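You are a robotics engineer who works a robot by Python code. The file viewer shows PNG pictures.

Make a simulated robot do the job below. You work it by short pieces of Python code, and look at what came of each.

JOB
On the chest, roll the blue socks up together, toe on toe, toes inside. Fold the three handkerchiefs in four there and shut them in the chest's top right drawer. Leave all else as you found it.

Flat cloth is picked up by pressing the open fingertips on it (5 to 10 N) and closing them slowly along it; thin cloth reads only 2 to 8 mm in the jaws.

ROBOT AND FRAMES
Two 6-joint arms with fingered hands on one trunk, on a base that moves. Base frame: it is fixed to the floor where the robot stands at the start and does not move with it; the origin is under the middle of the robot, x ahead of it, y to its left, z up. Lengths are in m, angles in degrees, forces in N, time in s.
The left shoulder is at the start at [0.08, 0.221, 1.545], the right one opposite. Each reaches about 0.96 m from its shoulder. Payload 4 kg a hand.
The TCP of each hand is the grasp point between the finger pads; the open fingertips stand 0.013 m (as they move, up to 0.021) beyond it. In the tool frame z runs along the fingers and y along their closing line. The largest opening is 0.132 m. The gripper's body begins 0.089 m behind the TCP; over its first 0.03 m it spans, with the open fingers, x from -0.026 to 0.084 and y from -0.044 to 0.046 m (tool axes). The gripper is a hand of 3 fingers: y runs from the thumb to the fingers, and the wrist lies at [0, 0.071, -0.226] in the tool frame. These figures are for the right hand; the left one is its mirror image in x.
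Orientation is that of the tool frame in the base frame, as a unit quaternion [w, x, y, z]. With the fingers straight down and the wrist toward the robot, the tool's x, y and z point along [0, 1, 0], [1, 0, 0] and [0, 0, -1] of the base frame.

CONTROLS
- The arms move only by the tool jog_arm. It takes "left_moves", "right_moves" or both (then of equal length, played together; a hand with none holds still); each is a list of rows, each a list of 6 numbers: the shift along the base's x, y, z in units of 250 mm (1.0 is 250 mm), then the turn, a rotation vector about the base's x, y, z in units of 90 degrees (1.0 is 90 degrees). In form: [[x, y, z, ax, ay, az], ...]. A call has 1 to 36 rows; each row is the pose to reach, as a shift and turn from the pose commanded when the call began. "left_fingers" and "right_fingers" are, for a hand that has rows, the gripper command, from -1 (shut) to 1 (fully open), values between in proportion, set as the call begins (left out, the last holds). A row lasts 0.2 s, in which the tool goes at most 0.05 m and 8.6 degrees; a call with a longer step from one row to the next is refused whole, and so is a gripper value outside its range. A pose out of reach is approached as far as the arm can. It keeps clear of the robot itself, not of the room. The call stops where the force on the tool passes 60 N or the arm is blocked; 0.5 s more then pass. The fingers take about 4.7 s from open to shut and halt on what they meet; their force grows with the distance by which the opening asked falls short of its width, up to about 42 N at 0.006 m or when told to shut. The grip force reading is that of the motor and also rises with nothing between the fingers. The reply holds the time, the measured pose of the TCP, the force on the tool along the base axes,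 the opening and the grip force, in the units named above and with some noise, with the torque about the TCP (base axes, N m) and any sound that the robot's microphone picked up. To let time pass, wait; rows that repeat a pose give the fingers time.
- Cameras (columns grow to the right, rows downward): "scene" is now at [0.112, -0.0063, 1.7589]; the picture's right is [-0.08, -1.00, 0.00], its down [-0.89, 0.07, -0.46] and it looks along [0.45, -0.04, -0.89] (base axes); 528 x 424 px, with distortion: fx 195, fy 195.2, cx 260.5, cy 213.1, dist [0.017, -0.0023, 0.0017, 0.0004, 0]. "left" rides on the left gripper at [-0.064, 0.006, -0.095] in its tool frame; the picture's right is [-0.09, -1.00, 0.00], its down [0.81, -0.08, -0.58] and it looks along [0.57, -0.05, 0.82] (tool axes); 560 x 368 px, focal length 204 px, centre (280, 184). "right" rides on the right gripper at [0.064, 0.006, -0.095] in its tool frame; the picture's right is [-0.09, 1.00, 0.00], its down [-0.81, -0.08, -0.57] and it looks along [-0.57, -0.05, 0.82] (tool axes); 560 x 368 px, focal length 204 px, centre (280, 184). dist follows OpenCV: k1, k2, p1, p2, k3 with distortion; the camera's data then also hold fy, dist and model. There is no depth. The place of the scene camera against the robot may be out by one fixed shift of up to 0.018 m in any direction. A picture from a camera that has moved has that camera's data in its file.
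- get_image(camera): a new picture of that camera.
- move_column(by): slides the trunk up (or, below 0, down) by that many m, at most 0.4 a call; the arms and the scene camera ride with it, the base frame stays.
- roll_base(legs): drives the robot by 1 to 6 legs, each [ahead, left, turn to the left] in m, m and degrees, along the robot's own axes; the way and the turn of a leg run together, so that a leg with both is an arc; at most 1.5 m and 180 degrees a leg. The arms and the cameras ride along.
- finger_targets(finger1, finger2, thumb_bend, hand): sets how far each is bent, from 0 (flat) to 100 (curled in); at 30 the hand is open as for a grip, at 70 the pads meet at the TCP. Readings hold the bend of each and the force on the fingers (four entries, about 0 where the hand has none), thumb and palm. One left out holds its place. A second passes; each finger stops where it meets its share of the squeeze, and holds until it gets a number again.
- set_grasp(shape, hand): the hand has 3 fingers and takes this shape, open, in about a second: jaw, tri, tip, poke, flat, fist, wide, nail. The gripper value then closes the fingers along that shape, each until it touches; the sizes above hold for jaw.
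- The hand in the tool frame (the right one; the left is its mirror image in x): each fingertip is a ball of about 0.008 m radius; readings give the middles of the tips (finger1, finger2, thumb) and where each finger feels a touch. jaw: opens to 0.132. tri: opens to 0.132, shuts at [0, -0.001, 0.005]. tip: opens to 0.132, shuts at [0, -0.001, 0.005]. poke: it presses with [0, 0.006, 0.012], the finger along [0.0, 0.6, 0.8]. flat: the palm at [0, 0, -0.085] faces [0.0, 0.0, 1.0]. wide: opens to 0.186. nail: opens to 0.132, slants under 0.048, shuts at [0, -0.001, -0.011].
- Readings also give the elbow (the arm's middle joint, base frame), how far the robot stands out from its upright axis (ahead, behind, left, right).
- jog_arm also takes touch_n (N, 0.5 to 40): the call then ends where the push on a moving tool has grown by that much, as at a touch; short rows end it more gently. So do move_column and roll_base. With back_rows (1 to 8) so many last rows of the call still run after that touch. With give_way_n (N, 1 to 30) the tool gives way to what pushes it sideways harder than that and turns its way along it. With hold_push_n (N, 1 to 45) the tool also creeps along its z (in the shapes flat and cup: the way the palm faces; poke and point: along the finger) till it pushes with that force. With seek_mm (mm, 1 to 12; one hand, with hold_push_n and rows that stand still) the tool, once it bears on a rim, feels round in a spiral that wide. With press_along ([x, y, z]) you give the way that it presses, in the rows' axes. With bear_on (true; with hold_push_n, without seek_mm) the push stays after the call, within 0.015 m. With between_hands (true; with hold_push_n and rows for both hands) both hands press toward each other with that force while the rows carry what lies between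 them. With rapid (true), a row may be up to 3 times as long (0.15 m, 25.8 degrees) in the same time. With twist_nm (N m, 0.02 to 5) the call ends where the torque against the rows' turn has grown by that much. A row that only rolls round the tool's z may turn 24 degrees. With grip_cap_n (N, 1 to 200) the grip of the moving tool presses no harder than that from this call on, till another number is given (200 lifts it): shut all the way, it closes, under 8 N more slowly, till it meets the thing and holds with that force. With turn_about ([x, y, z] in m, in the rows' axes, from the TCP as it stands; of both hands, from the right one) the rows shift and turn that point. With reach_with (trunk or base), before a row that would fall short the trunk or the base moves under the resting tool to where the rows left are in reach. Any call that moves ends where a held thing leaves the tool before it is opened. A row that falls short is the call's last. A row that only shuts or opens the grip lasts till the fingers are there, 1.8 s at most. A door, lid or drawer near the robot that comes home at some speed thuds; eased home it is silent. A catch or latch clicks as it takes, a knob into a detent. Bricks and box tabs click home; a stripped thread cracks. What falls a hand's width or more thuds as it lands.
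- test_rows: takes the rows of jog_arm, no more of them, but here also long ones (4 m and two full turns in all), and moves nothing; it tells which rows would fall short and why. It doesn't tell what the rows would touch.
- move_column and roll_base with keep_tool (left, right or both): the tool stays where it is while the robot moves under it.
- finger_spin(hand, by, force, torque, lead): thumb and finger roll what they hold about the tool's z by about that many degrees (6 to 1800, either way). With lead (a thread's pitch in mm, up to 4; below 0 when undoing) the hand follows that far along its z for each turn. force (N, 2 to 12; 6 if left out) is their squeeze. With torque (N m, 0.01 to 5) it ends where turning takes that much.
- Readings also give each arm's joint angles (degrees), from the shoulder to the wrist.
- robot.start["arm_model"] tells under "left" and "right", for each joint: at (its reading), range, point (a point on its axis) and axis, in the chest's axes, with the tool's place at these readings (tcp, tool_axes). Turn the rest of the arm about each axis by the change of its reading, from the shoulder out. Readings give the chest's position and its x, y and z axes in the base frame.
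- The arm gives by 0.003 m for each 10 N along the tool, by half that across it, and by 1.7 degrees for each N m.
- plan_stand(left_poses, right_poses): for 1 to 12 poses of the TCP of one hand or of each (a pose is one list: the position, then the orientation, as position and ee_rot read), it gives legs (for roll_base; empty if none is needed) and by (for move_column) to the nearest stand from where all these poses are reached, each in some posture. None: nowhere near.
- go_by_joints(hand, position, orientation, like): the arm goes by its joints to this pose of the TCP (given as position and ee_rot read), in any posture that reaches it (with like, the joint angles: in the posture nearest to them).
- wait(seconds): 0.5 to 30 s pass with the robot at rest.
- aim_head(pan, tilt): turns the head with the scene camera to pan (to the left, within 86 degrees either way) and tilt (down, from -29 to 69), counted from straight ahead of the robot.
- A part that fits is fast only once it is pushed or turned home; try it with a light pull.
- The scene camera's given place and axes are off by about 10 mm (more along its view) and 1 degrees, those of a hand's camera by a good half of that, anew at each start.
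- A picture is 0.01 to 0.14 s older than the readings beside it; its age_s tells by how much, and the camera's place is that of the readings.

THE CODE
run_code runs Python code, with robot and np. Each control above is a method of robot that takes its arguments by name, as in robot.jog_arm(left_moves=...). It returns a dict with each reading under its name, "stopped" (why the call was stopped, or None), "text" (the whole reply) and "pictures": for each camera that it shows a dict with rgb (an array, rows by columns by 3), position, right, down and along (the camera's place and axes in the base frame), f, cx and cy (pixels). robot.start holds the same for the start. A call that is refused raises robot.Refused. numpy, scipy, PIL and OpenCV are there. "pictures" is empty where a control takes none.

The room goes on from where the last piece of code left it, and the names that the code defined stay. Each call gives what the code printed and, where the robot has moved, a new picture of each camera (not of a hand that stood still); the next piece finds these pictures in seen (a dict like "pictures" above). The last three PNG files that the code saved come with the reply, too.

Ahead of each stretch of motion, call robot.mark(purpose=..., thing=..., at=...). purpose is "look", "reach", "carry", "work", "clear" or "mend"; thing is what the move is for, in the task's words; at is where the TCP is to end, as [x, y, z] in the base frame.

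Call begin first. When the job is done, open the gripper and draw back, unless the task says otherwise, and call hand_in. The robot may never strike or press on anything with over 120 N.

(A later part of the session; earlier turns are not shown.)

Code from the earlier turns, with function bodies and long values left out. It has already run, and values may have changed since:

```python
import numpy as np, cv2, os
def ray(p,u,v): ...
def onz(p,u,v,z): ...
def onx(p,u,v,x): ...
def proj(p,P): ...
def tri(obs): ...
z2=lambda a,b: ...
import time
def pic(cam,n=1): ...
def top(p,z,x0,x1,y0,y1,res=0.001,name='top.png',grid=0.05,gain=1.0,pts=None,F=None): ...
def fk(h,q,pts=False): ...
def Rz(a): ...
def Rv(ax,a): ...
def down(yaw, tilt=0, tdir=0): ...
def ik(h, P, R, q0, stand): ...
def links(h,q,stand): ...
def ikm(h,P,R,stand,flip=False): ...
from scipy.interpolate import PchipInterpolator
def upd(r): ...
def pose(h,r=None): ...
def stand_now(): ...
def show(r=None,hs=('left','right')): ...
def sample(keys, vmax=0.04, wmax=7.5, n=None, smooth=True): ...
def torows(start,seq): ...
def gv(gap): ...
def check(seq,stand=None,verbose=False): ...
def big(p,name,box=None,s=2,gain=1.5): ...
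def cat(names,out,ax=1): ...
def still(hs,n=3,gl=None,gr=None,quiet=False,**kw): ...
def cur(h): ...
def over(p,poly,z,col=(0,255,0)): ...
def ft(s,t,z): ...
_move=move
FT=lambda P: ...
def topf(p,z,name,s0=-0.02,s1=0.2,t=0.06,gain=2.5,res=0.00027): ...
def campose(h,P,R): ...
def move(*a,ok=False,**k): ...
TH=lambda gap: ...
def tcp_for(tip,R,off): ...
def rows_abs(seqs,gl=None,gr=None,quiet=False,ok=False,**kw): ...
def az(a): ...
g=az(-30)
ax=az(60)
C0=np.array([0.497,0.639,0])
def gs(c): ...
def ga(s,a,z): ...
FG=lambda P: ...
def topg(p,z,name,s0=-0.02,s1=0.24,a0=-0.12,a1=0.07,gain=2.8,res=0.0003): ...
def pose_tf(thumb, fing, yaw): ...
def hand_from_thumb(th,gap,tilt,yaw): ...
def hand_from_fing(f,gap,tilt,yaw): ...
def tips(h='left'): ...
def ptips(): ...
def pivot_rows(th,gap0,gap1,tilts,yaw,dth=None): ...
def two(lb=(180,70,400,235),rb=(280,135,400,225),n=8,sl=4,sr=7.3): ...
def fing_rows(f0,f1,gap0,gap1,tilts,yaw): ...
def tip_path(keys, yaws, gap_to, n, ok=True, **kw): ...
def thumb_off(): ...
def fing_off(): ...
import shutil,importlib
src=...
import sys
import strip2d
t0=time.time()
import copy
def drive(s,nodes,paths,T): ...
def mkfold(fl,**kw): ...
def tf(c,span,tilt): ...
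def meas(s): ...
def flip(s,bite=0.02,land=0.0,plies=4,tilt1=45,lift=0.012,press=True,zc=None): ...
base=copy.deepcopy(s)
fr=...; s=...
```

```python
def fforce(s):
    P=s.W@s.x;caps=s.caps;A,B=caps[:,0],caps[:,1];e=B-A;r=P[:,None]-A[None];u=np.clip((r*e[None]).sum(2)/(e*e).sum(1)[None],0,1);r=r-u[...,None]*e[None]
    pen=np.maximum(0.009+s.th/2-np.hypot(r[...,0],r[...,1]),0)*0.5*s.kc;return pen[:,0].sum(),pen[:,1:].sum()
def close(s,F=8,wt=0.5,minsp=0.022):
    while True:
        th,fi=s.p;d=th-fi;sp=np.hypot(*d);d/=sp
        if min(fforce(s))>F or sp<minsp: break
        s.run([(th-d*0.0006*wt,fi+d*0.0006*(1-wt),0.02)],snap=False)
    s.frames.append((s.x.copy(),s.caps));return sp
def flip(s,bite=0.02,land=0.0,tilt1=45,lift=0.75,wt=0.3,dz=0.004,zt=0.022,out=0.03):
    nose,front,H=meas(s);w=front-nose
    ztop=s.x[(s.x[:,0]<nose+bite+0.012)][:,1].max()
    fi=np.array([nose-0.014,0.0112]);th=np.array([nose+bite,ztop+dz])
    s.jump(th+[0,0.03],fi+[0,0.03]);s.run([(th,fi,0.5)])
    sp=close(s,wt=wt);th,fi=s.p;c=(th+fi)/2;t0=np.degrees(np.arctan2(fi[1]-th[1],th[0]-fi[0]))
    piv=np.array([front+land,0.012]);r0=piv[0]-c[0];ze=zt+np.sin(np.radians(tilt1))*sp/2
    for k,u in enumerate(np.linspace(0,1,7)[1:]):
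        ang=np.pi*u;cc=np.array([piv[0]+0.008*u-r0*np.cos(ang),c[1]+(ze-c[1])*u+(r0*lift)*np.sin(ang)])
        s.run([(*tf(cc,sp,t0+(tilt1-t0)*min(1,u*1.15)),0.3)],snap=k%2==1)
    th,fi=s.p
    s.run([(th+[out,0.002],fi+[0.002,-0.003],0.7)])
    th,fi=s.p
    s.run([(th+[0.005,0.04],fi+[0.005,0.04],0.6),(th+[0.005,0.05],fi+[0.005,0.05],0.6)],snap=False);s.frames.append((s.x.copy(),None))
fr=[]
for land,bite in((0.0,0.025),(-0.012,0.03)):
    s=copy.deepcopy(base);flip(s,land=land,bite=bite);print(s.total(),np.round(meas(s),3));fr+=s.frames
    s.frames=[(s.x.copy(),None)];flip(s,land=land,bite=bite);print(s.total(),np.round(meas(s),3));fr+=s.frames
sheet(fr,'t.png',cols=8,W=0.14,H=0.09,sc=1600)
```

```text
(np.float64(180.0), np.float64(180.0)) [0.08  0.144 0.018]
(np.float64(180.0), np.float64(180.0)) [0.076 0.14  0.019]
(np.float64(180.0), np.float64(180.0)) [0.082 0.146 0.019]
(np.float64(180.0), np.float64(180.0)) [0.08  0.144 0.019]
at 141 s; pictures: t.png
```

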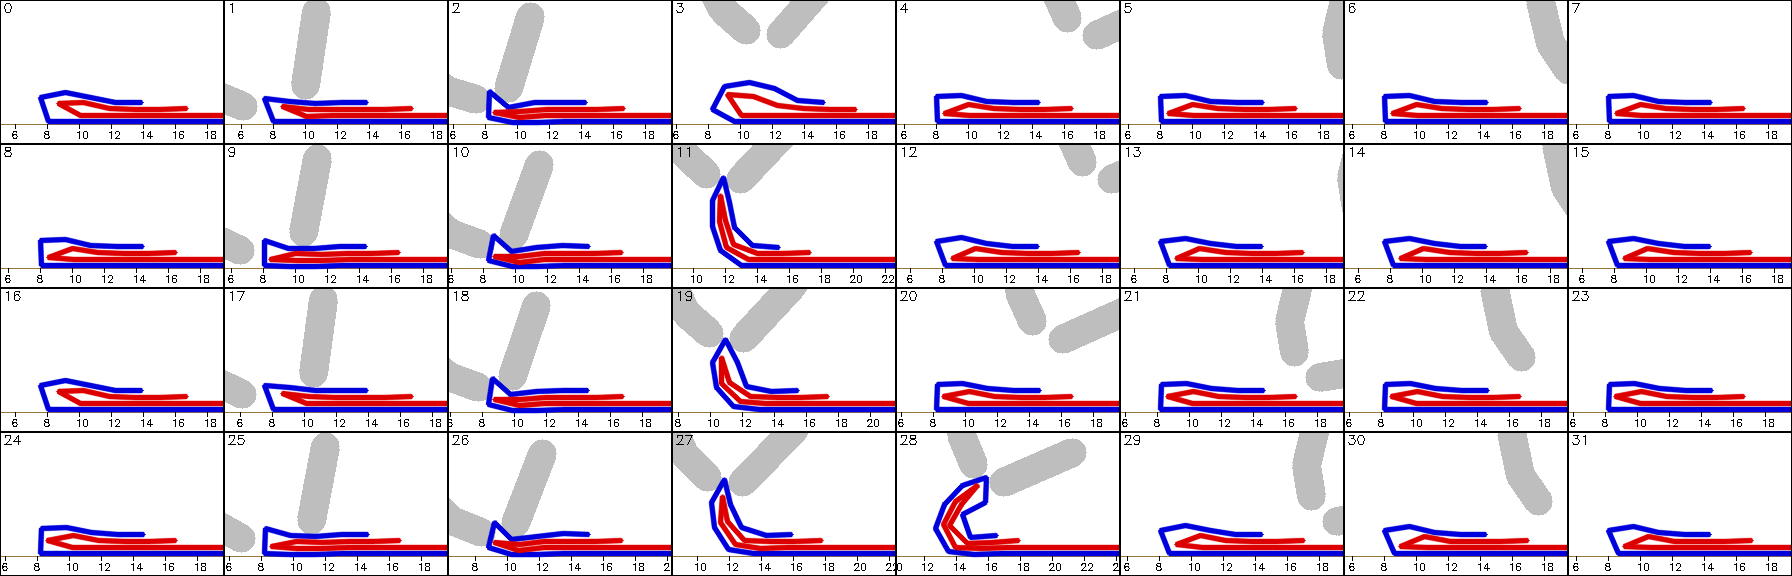

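```python
def hold(s,T=0.5):
    th,fi=s.p;s.run([(th,fi,T)])
def free(s,T=0.8):
    th,fi=s.p;s.run([(th+[0,0.04],fi+[0,0.04],0.6),(th+[0,0.06],fi+[0,0.06],T)],snap=False);s.frames.append((s.x.copy(),None))
def mkcore(m=0.105,**kw):
    # both ends brought over and down on the body at material point m
    s=Sim(**kw);n=s.N+1;h=s.h
    p=[(0.01,0.025),(0.04,0.052),(m-0.02,0.045),(m+0.005,0.028),(m+0.002,0.0115)]
    q=[(0.014,0.026),(0.043,0.048),(m-0.02,0.041),(m+0.001,0.026),(m-0.003,0.0115)]
    p1=[(0.018,0.012),(0.034,0.037),(m-0.036,0.045),(m-0.007,0.039),(m+0.001,0.0275)]
    q1=[(0.022,0.014),(0.038,0.033),(m-0.036,0.041),(m-0.011,0.037),(m-0.004,0.0275)]
    drive(s,[0,n,1,n+1],[p,q,p1,q1],1.6)
    nose=s.x[:,0].min();s.jump((m+0.0135,0.02),(nose-0.0112,0.0125));s.frames=[(s.x.copy(),s.hand(*s.p))];hold(s,0.3);return s
fr=[];core=mkcore(Lgb=0.017);print(core.total(),meas(core))
def rel(s,path,lift=True):
    s.frames=[];s.run(path)
    if lift: free(s)
    print(s.total(),np.round(meas(s),3));return s.frames
th,fi=core.p;m=0.105
# A: fingers go over the top, thumb leaves late
A=[((m+0.0135,0.02),(m-0.035,0.024),.4),((m+0.0135,0.02),(m-0.022,0.036),.4),((m+0.02,0.02),(m-0.008,0.039),.4),((m+0.04,0.02),(m+0.008,0.037),.5),((m+0.06,0.02),(m+0.025,0.034),.5)]
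fr+=core.frames+rel(copy.deepcopy(core),A)
B=[((m+0.0135,0.02),(m-0.035,0.024),.4),((m+0.0135,0.02),(m-0.022,0.034),.4),((m+0.025,0.02),(m-0.008,0.034),.4),((m+0.05,0.02),(m+0.012,0.032),.5),((m+0.07,0.02),(m+0.035,0.030),.5)]
fr+=core.frames+rel(copy.deepcopy(core),B)
C=[((m+0.0135,0.02),(m-0.035,0.028),.4),((m+0.0135,0.02),(m-0.02,0.041),.4),((m+0.025,0.02),(m-0.003,0.043),.4),((m+0.05,0.02),(m+0.017,0.041),.5),((m+0.07,0.02),(m+0.04,0.035),.5)]
fr+=core.frames+rel(copy.deepcopy(core),C)
sheet(fr,'t.png',cols=8,W=0.14,H=0.09,sc=1600)
```

```text
(np.float64(177.0), np.float64(258.0)) (np.float64(0.061517711774416506), np.float64(0.10448189672803151), np.float64(0.04696189518228061))
(np.float64(277.0), np.float64(288.0)) [0.137 0.166 0.114]
(np.float64(194.0), np.float64(359.0)) [0.088 0.162 0.028]
(np.float64(280.0), np.float64(282.0)) [0.142 0.179 0.115]
at 141 s; pictures: t.png
```

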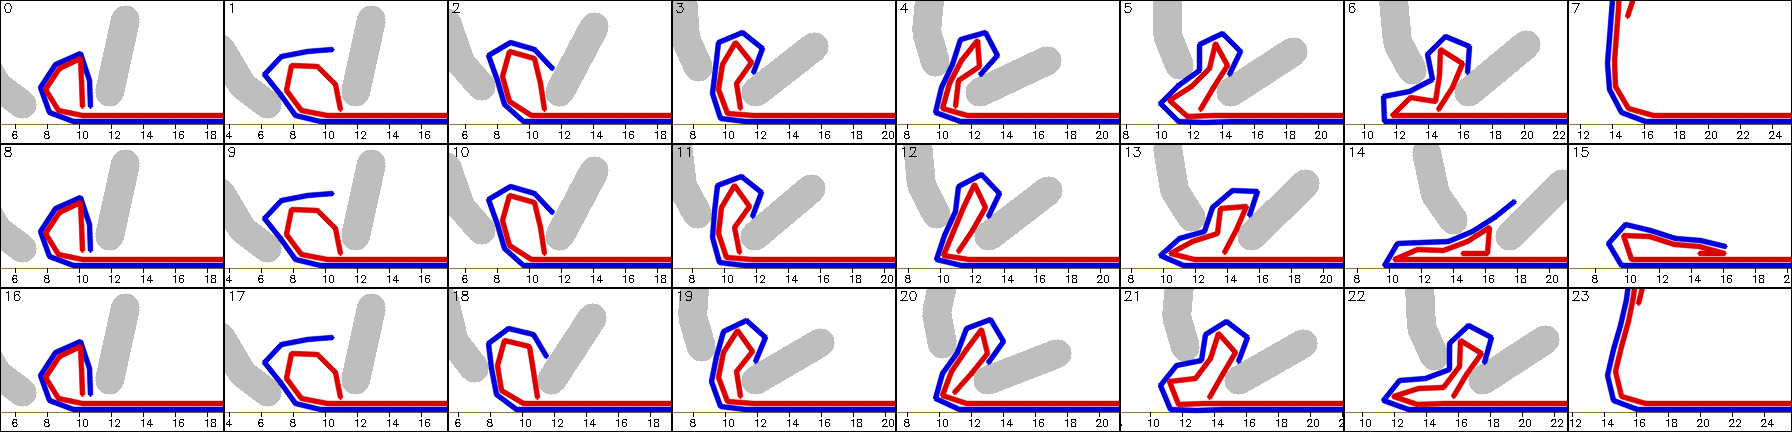

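```python
def mk360(m=0.126,off=0.012,**kw):
    s=Sim(off=off,**kw);n=s.N+1;h=s.h
    # rigid 3-node end piece carried over
    def piece(c,a,k,inner):
        d=np.array([-np.cos(a),np.sin(a)]);nn=np.array([np.sin(a),np.cos(a)])
        return np.array(c)+d*h*(1-k)+(nn*s.th if inner else 0)-(d*off if inner else 0)
    path=[((0.02,0.022),50),((0.04,0.05),110),((0.075,0.062),170),((m-0.005,0.052),230),((m+0.012,0.034),280),((m+0.014,0.02),325),((m+0.012,0.0105),360)]
    nodes=[];paths=[]
    for inner in(0,1):
        for k in((0,1,2) if not inner else (0,1)):
            nodes.append(inner*n+k);paths.append([piece(c,np.radians(a),k,inner) for c,a in path])
    drive(s,nodes,paths,2.2);return s
fr=[];cores={}
for Lg in(0.015,0.018):
    for m in(0.115,0.13,0.145):
        s=mk360(m,Lgb=Lg);fr.append((s.x.copy(),None));s.v*=0;s.run([((1,1),(0.9,1),1.2)]);fr.append((s.x.copy(),None));print(Lg,m,s.total(),np.round(meas(s),3));cores[Lg,m]=s
sheet(fr,'t.png',cols=6,W=0.14,H=0.09,sc=1600)
```

```text
0.015 0.115 (np.float64(224.0), np.float64(206.0)) [0.069 0.122 0.03 ]
0.015 0.13 (np.float64(360.0), np.float64(336.0)) [0.106 0.157 0.03 ]
0.015 0.145 (np.float64(360.0), np.float64(341.0)) [0.116 0.173 0.033]
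0.018 0.115 (np.float64(208.0), np.float64(186.0)) [0.075 0.133 0.03 ]
0.018 0.13 (np.float64(-0.0), np.float64(-14.0)) [-0.003 -0.003  0.006]
0.018 0.145 (np.float64(185.0), np.float64(166.0)) [0.071 0.133 0.024]
at 141 s; pictures: t.png
```

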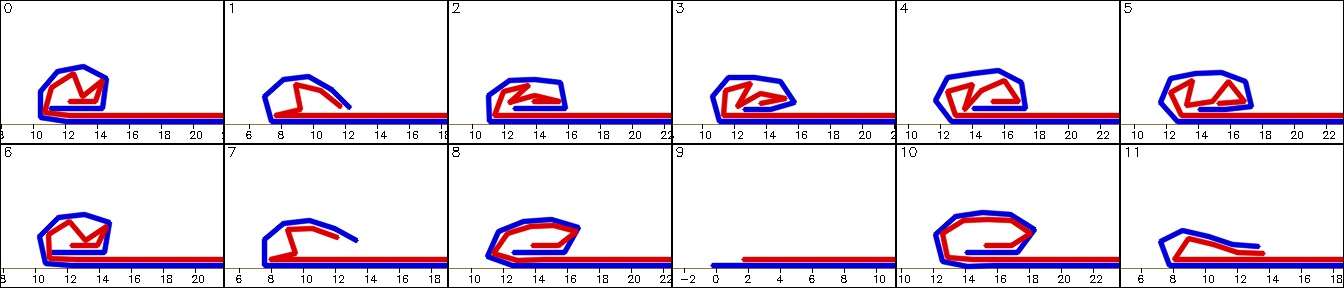

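```python
import inspect, time
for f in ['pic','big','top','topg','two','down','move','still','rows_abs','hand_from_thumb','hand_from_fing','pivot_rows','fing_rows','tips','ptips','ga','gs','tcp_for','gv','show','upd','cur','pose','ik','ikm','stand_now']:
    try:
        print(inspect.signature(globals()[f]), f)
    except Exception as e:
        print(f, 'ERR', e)
ps=pic('scene',3); pl=pic('left',3); pr=pic('right',3)
big(ps,'s.png',None,2); big(pl,'l.png',None,2); big(pr,'r.png',None,2)
```

```text
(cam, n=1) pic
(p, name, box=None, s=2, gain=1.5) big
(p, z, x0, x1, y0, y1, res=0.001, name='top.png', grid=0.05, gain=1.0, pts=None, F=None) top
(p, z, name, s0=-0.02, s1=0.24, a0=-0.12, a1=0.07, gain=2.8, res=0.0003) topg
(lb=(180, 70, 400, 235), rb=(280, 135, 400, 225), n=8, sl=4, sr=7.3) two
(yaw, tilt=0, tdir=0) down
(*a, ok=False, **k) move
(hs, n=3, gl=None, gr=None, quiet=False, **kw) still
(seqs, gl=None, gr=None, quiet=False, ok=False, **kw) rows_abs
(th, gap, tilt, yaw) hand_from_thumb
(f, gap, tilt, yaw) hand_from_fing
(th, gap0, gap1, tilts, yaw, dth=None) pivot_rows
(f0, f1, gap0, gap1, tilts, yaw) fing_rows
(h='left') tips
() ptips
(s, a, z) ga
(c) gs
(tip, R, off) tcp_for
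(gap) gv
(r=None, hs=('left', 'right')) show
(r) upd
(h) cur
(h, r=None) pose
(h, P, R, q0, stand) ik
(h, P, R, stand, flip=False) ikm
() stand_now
at 141 s; pictures: s.png, l.png, r.png
```

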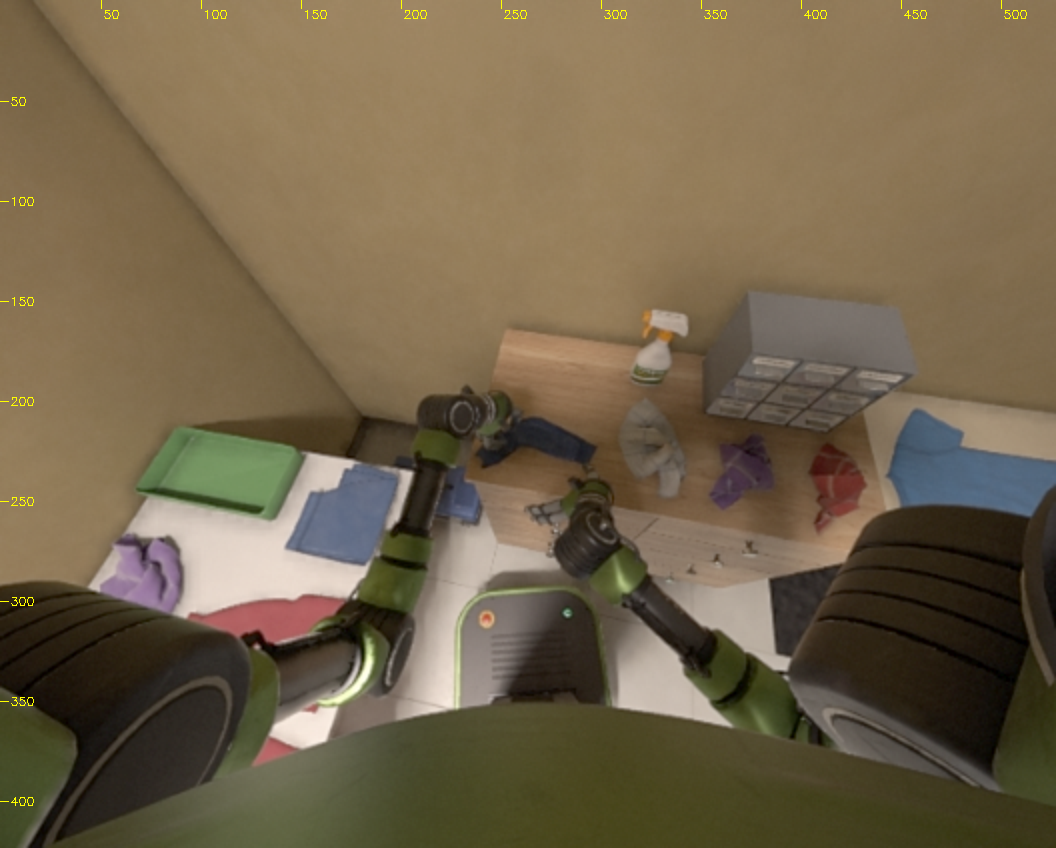

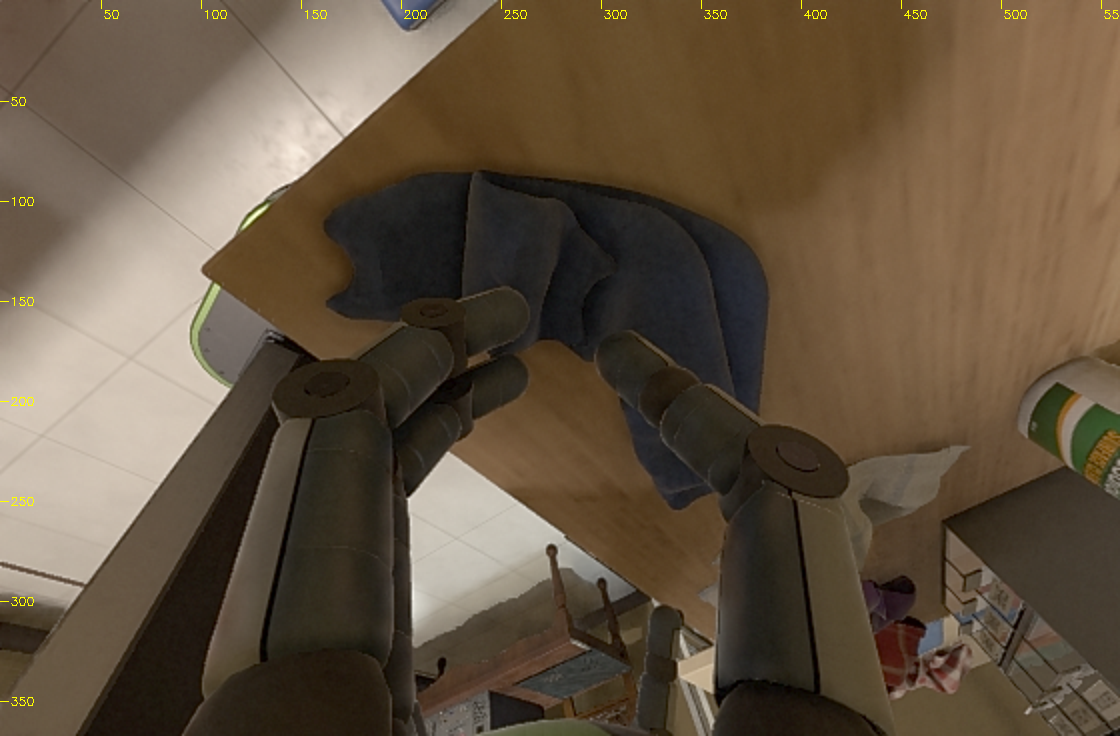

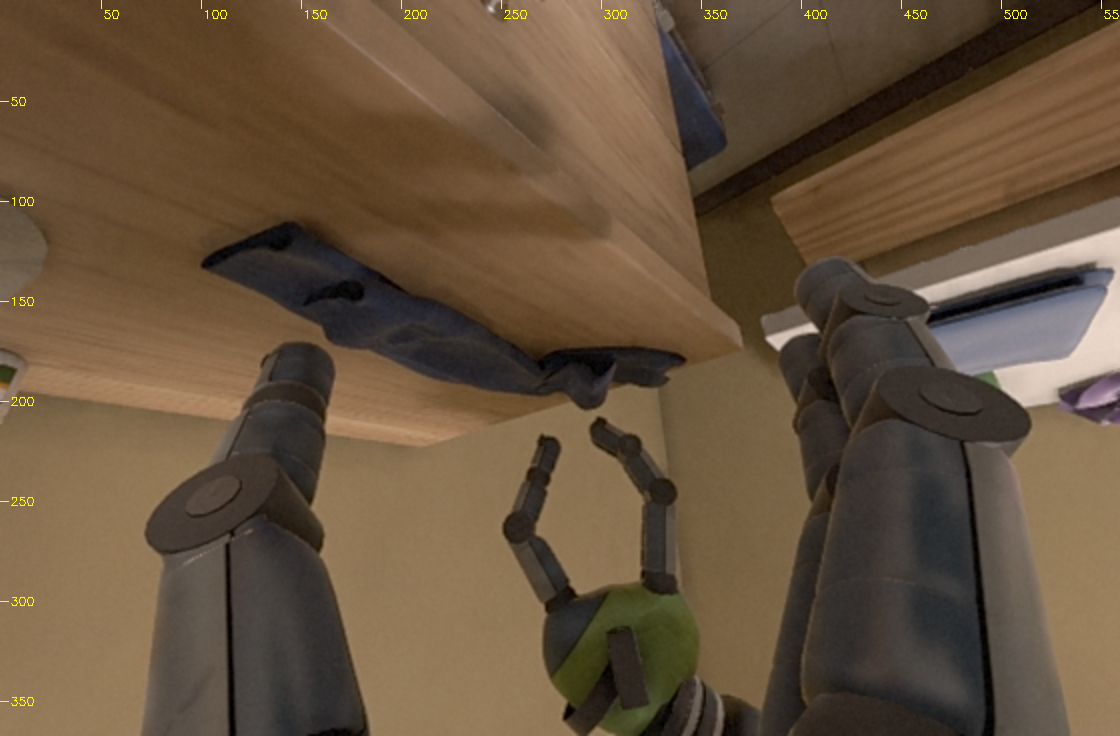

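```python
src=open('strip2d.py').read()
print(src[:700])
import strip2d, importlib
def hand2(P,ang,gap,ch):
    # P TCP, ang: lean of body from vertical toward +x (deg), ch=+1: thumb on +x side when upright
    P=np.array(P,float);a_=np.radians(ang);upv=np.array([np.sin(a_),np.cos(a_)]);rt=np.array([np.cos(a_),-np.sin(a_)])
    y=-ch*rt;sp=gap+0.0165;c=P-0.0045*upv
    th_=c-y*sp/2;fi_=c+y*sp/2;gm=gap*1000
    dr=lambda a,sg: upv*np.cos(np.radians(a))+sg*y*np.sin(np.radians(a))
    a=38-0.45*gm;b=55-0.25*gm;k=fi_+0.02*dr(b,1)
    return np.array([[th_,th_+0.047*dr(a,-1)],[fi_,k],[k,k+0.027*dr(b-22,1)]])
def run2(S,keys,snap=True):
    for L,Rr,T in keys:
        new=np.r_[L if L is not None else S.q[:4],Rr if Rr is not None else S.q[4:]].astype(float)
        p=S.q;n=int(T/S.dt)
        def f(u):
            q=p+(new-p)*u
            return np.concatenate([hand2(q[:2],q[2],q[3],1),hand2(q[4:6],q[6],q[7],-1)])
        for k in range(n):
            if k%25==0: ca,cb=f(k/n),f(min(1,(k+25)/n));m_=min(25,n-k)
            S.step(ca+(cb-ca)*((k%25+1)/m_))
        S.q=new
        if snap: S.frames.append((S.x.copy(),f(1)))
```

```text
import numpy as np, cv2
class Sim:
    def __init__(s,Lgb=0.015,mu=0.9,mut=0.6,muf=1.0,th=0.004,N=20,L=0.322,off=0.0,fr=0.0,edge=-1):
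        s.N=N;s.h=L/N;s.th=th;s.mu=mu;s.mut=mut;s.muf=muf;s.edge=edge
        u=np.arange(N+1)*s.h
        s.x=np.r_[np.c_[u,np.full(N+1,th/2)],np.c_[u+off,np.full(N+1,th*1.5)]]
        s.v=np.zeros_like(s.x);n=N+1
        w=np.ones(n);w[0]=0.25;w[1]=0.65;w[-1]=0.5;s.m=np.r_[w,w]*s.h;s.mi=np.r_[np.maximum(w,.8),np.maximum(w,.8)]*s.h
        s.a=np.r_[np.arange(N),n+np.arange(N)];s.b=s.a+1
        s.e0=np.r_[np.arange(N-1),N+np.arange(N-1)];s.e1=s.e0+1
        kb=np.ones(N-1);kb[0]=0.65;s.kb=np.r_[kb,kb]*9.81*Lgb**3/s.h
        s.rest=np.zeros(2*N-2);s.fr=fr
at 141 s; pictures: none, as the robot has not moved
```

```python
from strip2d import Sim, sheet
import copy
def sheet2(frames,name,cols=5,W=0.2,H=0.2,sc=1100,cx=None):
    ims=[]
    for k,(x,c) in enumerate(frames):
        im=np.full((int(H*sc),int(W*sc),3),255,np.uint8);ctr=x[3] if cx is None else cx
        o=np.array([ctr[0]-W/2,max(-0.01,ctr[1]-H*0.7)])
        f=lambda p:np.c_[(p[:,0]-o[0])*sc,(H-(p[:,1]-o[1]))*sc].astype(np.int32)
        cv2.polylines(im,[f(np.array([[-1,0],[1,0.]]))],False,(150,120,60),1)
        if c is not None:
            for j,cc in enumerate(c): cv2.polylines(im,[f(cc)],False,(190,190,190) if j<3 else (170,215,170),int(0.018*sc))
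        n=len(x)//2
        cv2.polylines(im,[f(x[:n])],False,(0,0,220),2,cv2.LINE_AA);cv2.polylines(im,[f(x[n:])],False,(220,0,0),2,cv2.LINE_AA)
        cv2.putText(im,str(k),(3,12),0,0.45,(0,0,0),1);cv2.rectangle(im,(0,0),(im.shape[1]-1,im.shape[0]-1),(0,0,0),1);ims.append(im)
    while len(ims)%cols: ims.append(np.full_like(ims[0],255))
    cv2.imwrite(name,np.concatenate([np.concatenate(ims[i:i+cols],1) for i in range(0,len(ims),cols)],0)[:,:,::-1])
def stage1(Lgb=0.016,xf=0.012,off=-0.012,N=24,lean=-85,**kw):
    S=Sim(Lgb=Lgb,off=off,N=N,**kw);xc=xf+0.028
    S.q=np.array([xc,0.03,0,0.04, 0.3,0.3,85,0.06])
    run2(S,[([xc,0.0185,0,0.04],None,0.15),([xc,0.0185,0,0.012],None,0.6),([xc,0.08,0,0.012],None,0.4),([xc,0.16,lean,0.012],None,0.8),(None,None,0.4)])
    return S,xc
t0=time.time()
S1,xc=stage1()
S=copy.deepcopy(S1)
z=0.16
S.q[4:]=[xc+0.10,z-0.015,85,0.07];S.caps=None
run2(S,[(None,[xc+0.05,z-0.015,85,0.07],0.3),(None,[xc+0.028,z-0.015,85,0.07],0.3),(None,[xc+0.028,z-0.005,85,0.04],0.3),(None,[xc+0.028,z-0.003,85,0.019],0.3),
 ([xc,z,-85,0.03],None,0.3),([xc-0.04,z,-85,0.03],None,0.3),([xc-0.3,z+0.1,-85,0.03],None,0.1),
 (None,[xc+0.03,z+0.04,0,0.019],0.6),(None,[xc+0.1,z-0.02,-20,0.019],0.5),(None,[xc+0.18,0.07,-40,0.019],0.5),(None,[xc+0.17,0.03,-50,0.019],0.4),(None,None,0.2),(None,[xc+0.16,0.034,-50,0.035],0.3),(None,[xc+0.12,0.05,-50,0.035],0.3),(None,[xc+0.1,0.15,-50,0.035],0.6)])
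print(S.total(),time.time()-t0)
sheet2(S.frames,'m.png')
```

```text
(np.float64(0.0), np.float64(-13.0)) 3.6024749279022217
at 141 s; pictures: m.png
```

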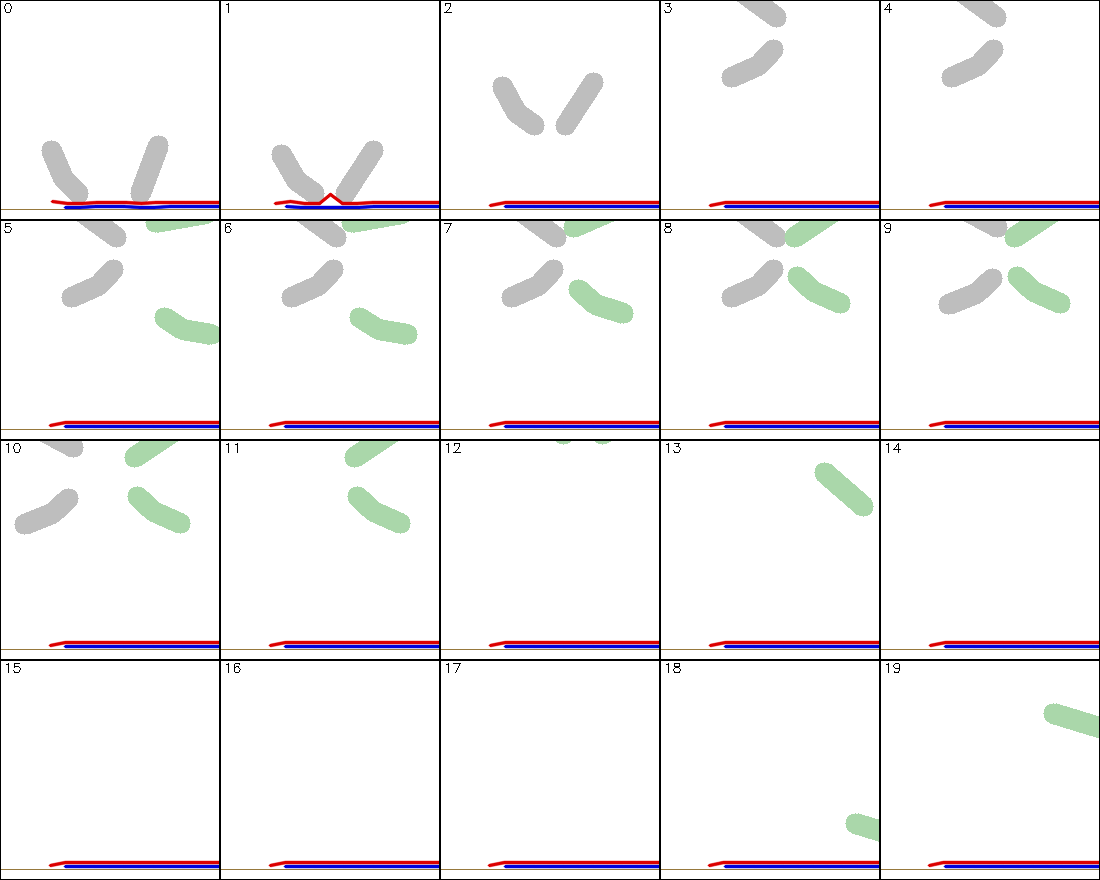

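```python
def stage1(Lgb=0.016,xf=0.012,off=-0.012,N=24,lean=-85,gp=0.011,**kw):
    kw.setdefault('mut',0.4)
    S=Sim(Lgb=Lgb,off=off,N=N,**kw);xc=xf+0.028
    S.x[:,1]+=0.012*np.exp(-((S.x[:,0]-xc)/0.012)**2)
    S.q=np.array([xc,0.0185,0,0.034, 0.3,0.3,85,0.06])
    run2(S,[([xc,0.017,0,gp],None,0.3),([xc,0.08,0,gp],None,0.4),([xc,0.16,lean,gp],None,0.8),(None,None,0.4)])
    return S,xc
t0=time.time()
S1,xc=stage1()
sheet2(S1.frames,'m.png',cols=4,W=0.2,H=0.2,sc=1400)
```

```text
at 141 s; pictures: m.png
```

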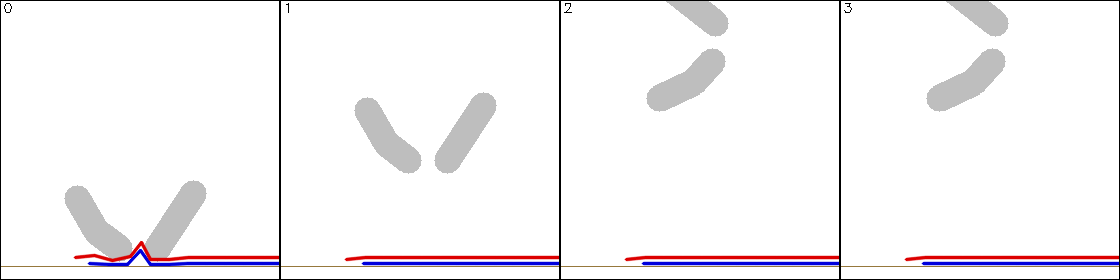

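```python
def stage1(Lgb=0.016,xf=0.008,off=-0.012,N=24,lean=-85,gp=0.008,g0=0.05,**kw):
    kw.setdefault('mut',0.4)
    S=Sim(Lgb=Lgb,off=off,N=N,**kw);xc=xf+(g0+0.0165)/2
    S.x[:,1]+=0.004*np.exp(-((S.x[:,0]-xc)/0.015)**2)
    S.q=np.array([xc,0.0195,0,g0, 0.3,0.3,85,0.06])
    run2(S,[([xc,0.0185,0,g0-0.005],None,0.03),([xc,0.0185,0,gp],None,0.5),([xc,0.08,0,gp],None,0.4),([xc,0.16,lean,gp],None,0.8),(None,None,0.4)])
    return S,xc
S1,xc=stage1()
S2,xc2=stage1(g0=0.04)
sheet2(S1.frames+S2.frames,'m.png',cols=5,W=0.16,H=0.2,sc=1400)
```

```text
at 141 s; pictures: m.png
```

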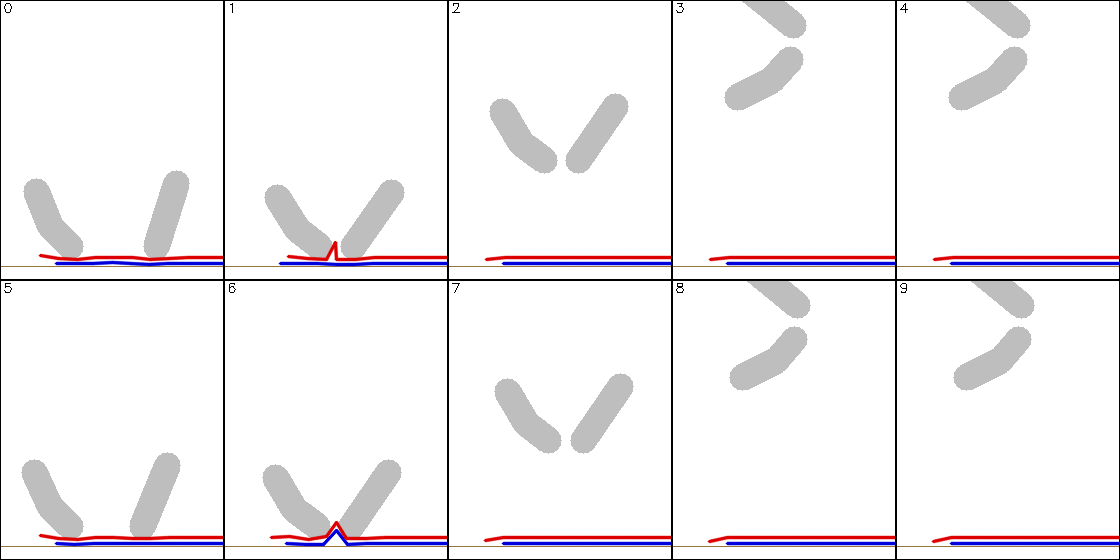

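```python
pl=pic('left',8); pr=pic('right',8)
topg(pl,0.862,'t.png',s0=0.0,s1=0.26,a0=-0.12,a1=0.07)
def fliph(p,name,box,s,gain=2.2):
    big(p,name,box,s,gain); im=cv2.imread(name); cv2.imwrite(name,im[::-1,::-1])
fliph(pr,'r.png',(90,95,370,240),4.5)
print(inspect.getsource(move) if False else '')
show()
```

```text
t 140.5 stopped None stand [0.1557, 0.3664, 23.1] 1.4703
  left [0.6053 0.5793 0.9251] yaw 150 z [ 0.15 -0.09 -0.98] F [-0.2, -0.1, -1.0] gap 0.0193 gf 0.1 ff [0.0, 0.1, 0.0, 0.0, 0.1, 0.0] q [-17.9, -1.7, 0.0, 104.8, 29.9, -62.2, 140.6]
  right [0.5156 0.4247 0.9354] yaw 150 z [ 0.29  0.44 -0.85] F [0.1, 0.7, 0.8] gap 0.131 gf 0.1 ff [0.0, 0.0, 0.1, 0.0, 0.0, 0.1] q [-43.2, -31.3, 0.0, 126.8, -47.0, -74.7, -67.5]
at 141 s; pictures: t.png, r.png
```

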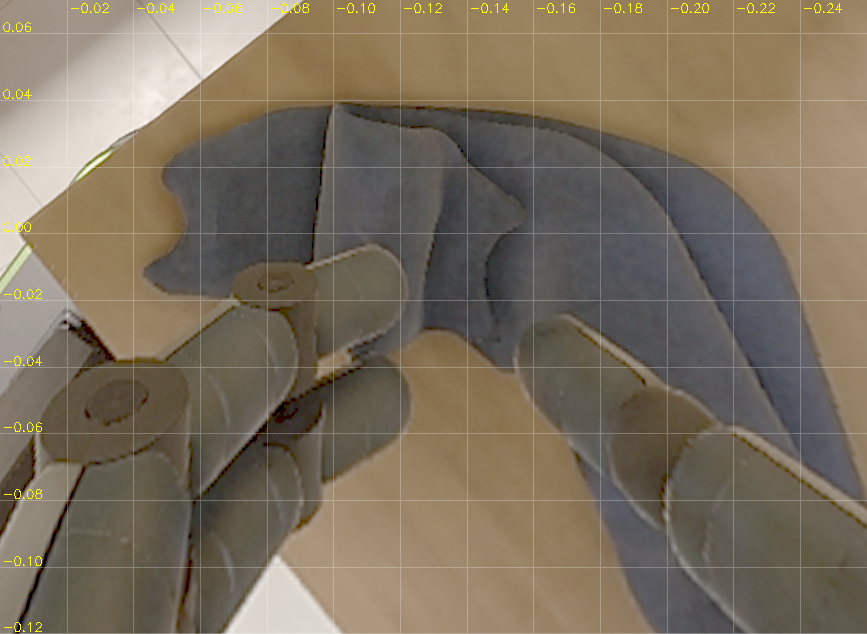

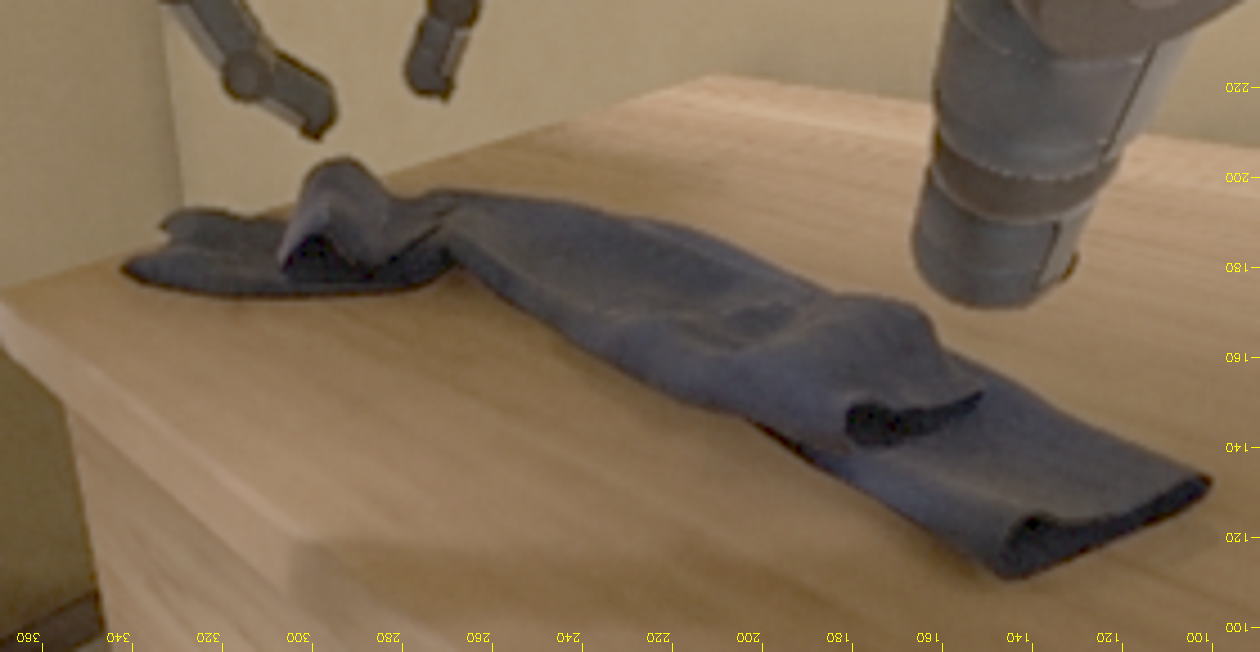

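```python
def on_a(p,u,v,a):
    d=ray(p,u,v); d=d[1] if isinstance(d,tuple) else d
    o=np.array(p['position']); n=np.r_[ax[:2],0]; t=(a-(o[:2]-C0[:2])@n[:2])/(d@n); P=o+t*d
    return np.round([(P[:2]-C0[:2])@g[:2],a,P[2]],4)
def zf(x,y,box=(90,95,370,240),s=4.5): return box[2]-x/s, box[3]-y/s
for nm,(x,y),a in [('ridge near top',(315,205),-0.025),('ridge far top',(345,157),0.03),('nose near',(280,262),-0.025),('lower bottom',(310,293),-0.026),('lower top',(270,270),-0.02),('flap near ear',(440,225),-0.022),('flap mid',(385,255),-0.024),('far ear',(440,192),0.011),('lower ear',(122,268),-0.012)]:
    print(nm,on_a(pr,*zf(x,y),a))
print(tips('left'))
import dis
print(hand_from_fing(ga(0.14,-0.005,0.885),0.02,-10,150))
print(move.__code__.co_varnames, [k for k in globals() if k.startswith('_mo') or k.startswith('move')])
```

```text
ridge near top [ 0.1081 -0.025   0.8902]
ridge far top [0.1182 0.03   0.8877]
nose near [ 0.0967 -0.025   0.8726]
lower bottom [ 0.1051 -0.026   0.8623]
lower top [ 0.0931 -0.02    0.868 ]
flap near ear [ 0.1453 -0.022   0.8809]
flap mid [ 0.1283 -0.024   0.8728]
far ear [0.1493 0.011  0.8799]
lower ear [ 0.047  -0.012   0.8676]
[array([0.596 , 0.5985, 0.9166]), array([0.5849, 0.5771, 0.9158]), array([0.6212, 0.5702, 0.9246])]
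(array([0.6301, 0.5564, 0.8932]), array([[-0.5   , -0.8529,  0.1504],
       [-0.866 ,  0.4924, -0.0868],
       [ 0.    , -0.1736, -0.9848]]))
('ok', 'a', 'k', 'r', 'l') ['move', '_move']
at 141 s; pictures: none, as the robot has not moved
```

```python
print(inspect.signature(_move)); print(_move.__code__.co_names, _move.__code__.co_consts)
print(gv(0.06), gv(0), gv(0.132))
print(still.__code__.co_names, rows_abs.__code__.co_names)
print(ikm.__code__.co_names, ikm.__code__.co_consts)
print(ikm('left',*hand_from_fing(ga(0.14,-0.005,0.885),0.06,-10,150),stand_now()))
```

```text
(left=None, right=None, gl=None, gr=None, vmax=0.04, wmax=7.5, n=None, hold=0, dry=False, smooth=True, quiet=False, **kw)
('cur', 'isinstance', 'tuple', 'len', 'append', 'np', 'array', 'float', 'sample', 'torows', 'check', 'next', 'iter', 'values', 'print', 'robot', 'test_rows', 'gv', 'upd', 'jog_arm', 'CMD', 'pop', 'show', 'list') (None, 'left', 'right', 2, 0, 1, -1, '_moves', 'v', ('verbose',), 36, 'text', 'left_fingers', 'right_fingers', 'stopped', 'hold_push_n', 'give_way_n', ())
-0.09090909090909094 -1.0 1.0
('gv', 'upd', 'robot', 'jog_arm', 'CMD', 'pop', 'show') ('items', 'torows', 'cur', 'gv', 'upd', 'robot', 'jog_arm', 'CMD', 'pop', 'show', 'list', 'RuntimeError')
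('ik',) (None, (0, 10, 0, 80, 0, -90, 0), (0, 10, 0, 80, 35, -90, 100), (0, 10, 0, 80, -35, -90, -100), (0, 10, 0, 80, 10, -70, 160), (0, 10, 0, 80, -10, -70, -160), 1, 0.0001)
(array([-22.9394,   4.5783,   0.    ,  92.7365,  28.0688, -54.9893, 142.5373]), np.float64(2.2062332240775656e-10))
at 141 s; pictures: none, as the robot has not moved
```

```python
def two(lb=(130,60,400,235), rb=(200,125,370,235), n=5, sl=3.0, sr=4.77, gain=2.2):
    global pl,pr
    pl=pic('left',n); pr=pic('right',n)
    big(pl,'l.png',lb,sl,gain); fliph(pr,'r.png',rb,sr,gain)
robot.mark(purpose='mend',thing='upper blue sock: brush its toe back onto the lower toe',at=list(map(float,hand_from_fing(ga(0.075,0.0,0.883),0.05,-10,150)[0])))
move([hand_from_fing(ga(0.135,-0.004,0.908),0.04,-10,150),hand_from_fing(ga(0.138,-0.004,0.8835),0.05,-10,150)],gl=0.05,vmax=0.008,quiet=True)
move([hand_from_fing(ga(0.075,0.0,0.883),0.05,-10,150)],vmax=0.012)
print(np.round([[(t[:2]-C0[:2])@g[:2],(t[:2]-C0[:2])@ax[:2],t[2]] for t in tips('left')],4))
two()
```

```text
t 145.0 stopped None stand [0.1557, 0.3664, 23.1] 1.4703
  left [0.5885 0.5857 0.8931] yaw 150 z [ 0.15 -0.08 -0.98] F [0.3, -0.1, -0.4] gap 0.0493 gf 0.0 ff [0.0, 0.0, 0.0, 0.1, 0.1, 0.0] q [-16.7, -4.4, 0.0, 102.4, 32.3, -58.3, 136.2]
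[[ 0.0747  0.0114  0.8815]
 [ 0.0741 -0.0124  0.881 ]
 [ 0.1393 -0.0002  0.8953]]
at 145 s; pictures: scene, left, l.png, r.png
```

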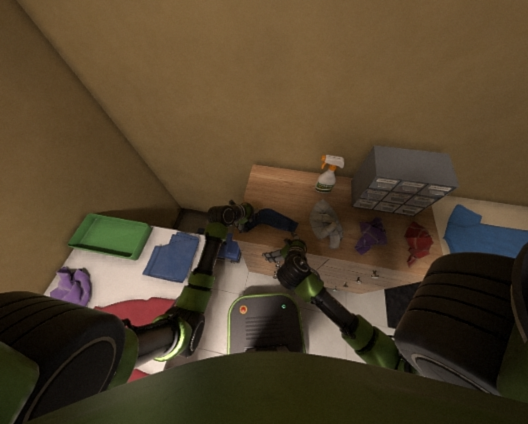

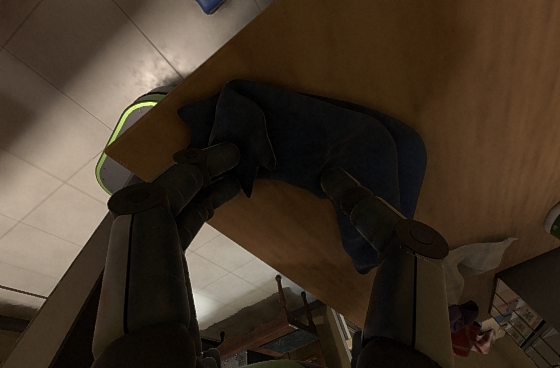

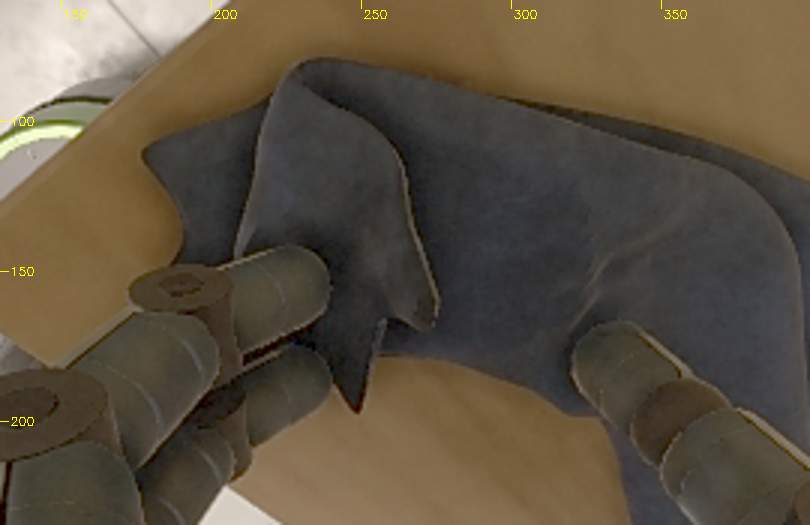

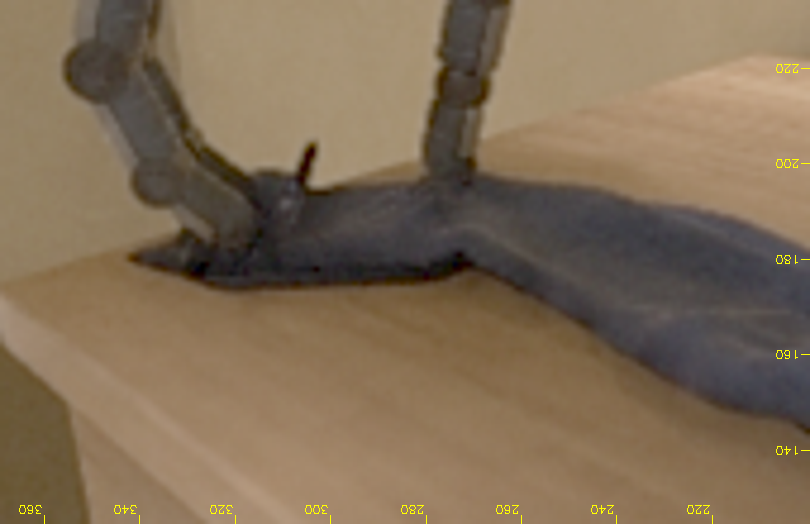

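```python
robot.mark(purpose='mend',thing='upper blue sock: brush its toe back onto the lower toe',at=list(map(float,hand_from_fing(ga(0.018,0.004,0.905),0.06,-5,150)[0])))
move([hand_from_fing(ga(0.04,0.003,0.882),0.055,-10,150),hand_from_fing(ga(0.02,0.004,0.884),0.06,-9,150),hand_from_fing(ga(0.018,0.004,0.905),0.06,-5,150)],gl=0.06,vmax=0.012)
two()
topg(pl,0.868,'t.png',s0=-0.01,s1=0.25,a0=-0.08,a1=0.07)
```

```text
t 147.3 stopped None stand [0.1557, 0.3664, 23.1] 1.4703
  left [0.5461 0.6147 0.9127] yaw 150 z [ 0.08 -0.04 -1.  ] F [-0.2, 0.0, -0.3] gap 0.0591 gf 0.1 ff [0.0, 0.0, 0.1, 0.0, 0.1, 0.0] q [-12.9, -7.6, 0.0, 110.3, 29.3, -68.1, 137.1]
at 147 s; pictures: scene, left, l.png, r.png, t.png
```

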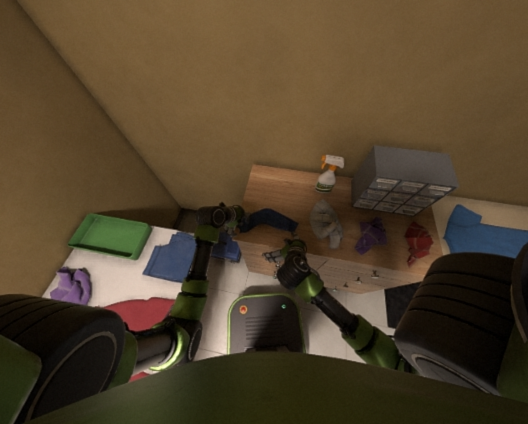

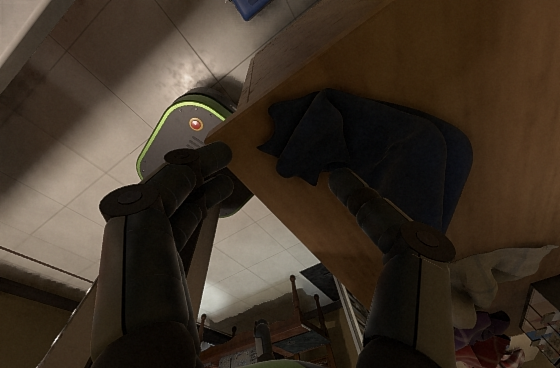

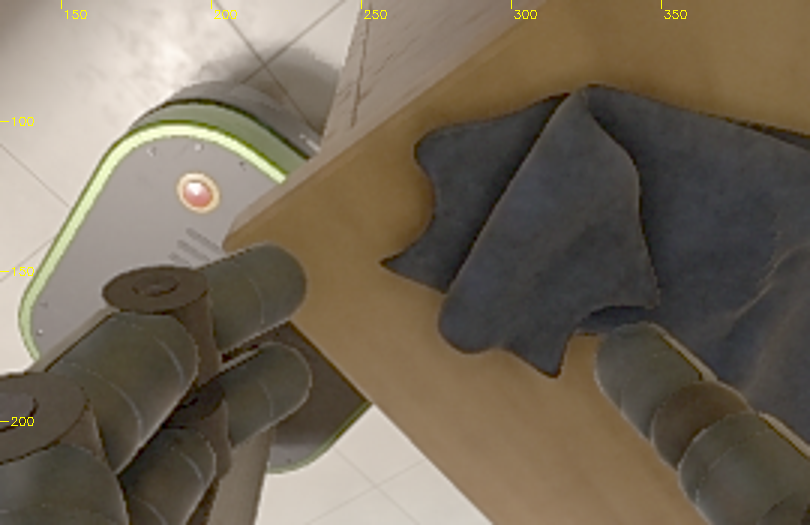

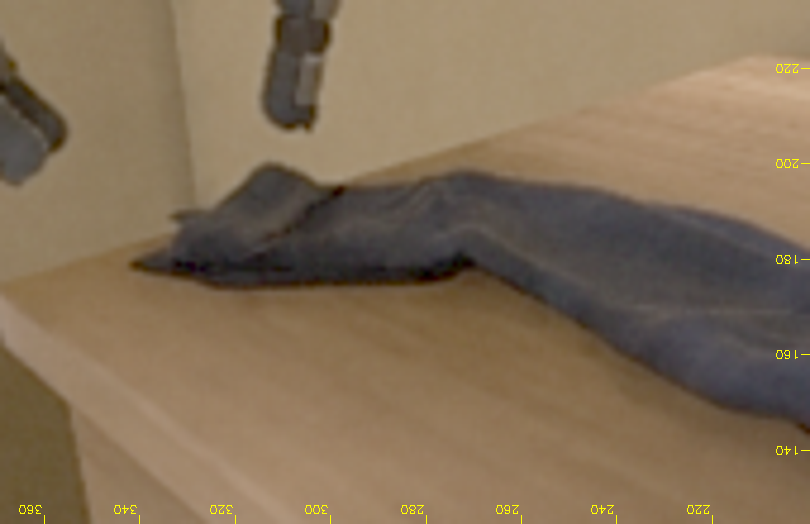

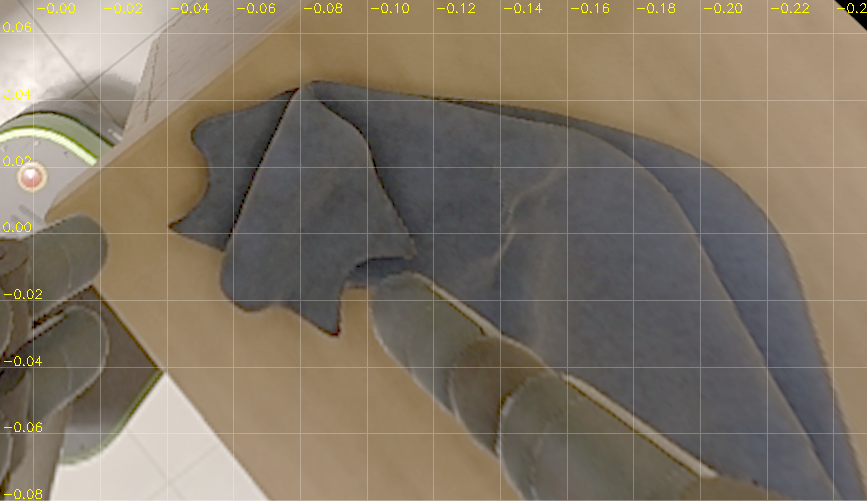

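```python
robot.mark(purpose='mend',thing='upper blue sock: brush the last of its toe flat',at=list(map(float,hand_from_fing(ga(0.016,0.03,0.9),0.06,-8,132)[0])))
H_=lambda s_,a_,z_,y_=132,t_=-10: hand_from_fing(ga(s_,a_,z_),0.06,t_,y_)
move([H_(0.07,0.0,0.912,142),H_(0.112,-0.007,0.897),H_(0.113,-0.008,0.885)],vmax=0.022,quiet=True)
move([H_(0.085,0.003,0.883),H_(0.055,0.015,0.8805),H_(0.03,0.025,0.8795),H_(0.018,0.03,0.882),H_(0.016,0.03,0.9,132,-8)],vmax=0.011)
two()
topg(pl,0.868,'t.png',s0=-0.01,s1=0.25,a0=-0.08,a1=0.07)
```

```text
t 152.3 stopped None stand [0.1557, 0.3664, 23.1] 1.4703
  left [0.55   0.6297 0.9098] yaw 132 z [ 0.1  -0.1  -0.99] F [-0.4, -0.2, -0.9] gap 0.0591 gf 0.0 ff [0.0, 0.1, 0.0, 0.2, 0.1, 0.0] q [-6.1, -4.0, 0.0, 105.4, 43.1, -79.7, 115.3]
at 152 s; pictures: scene, left, l.png, r.png, t.png
```

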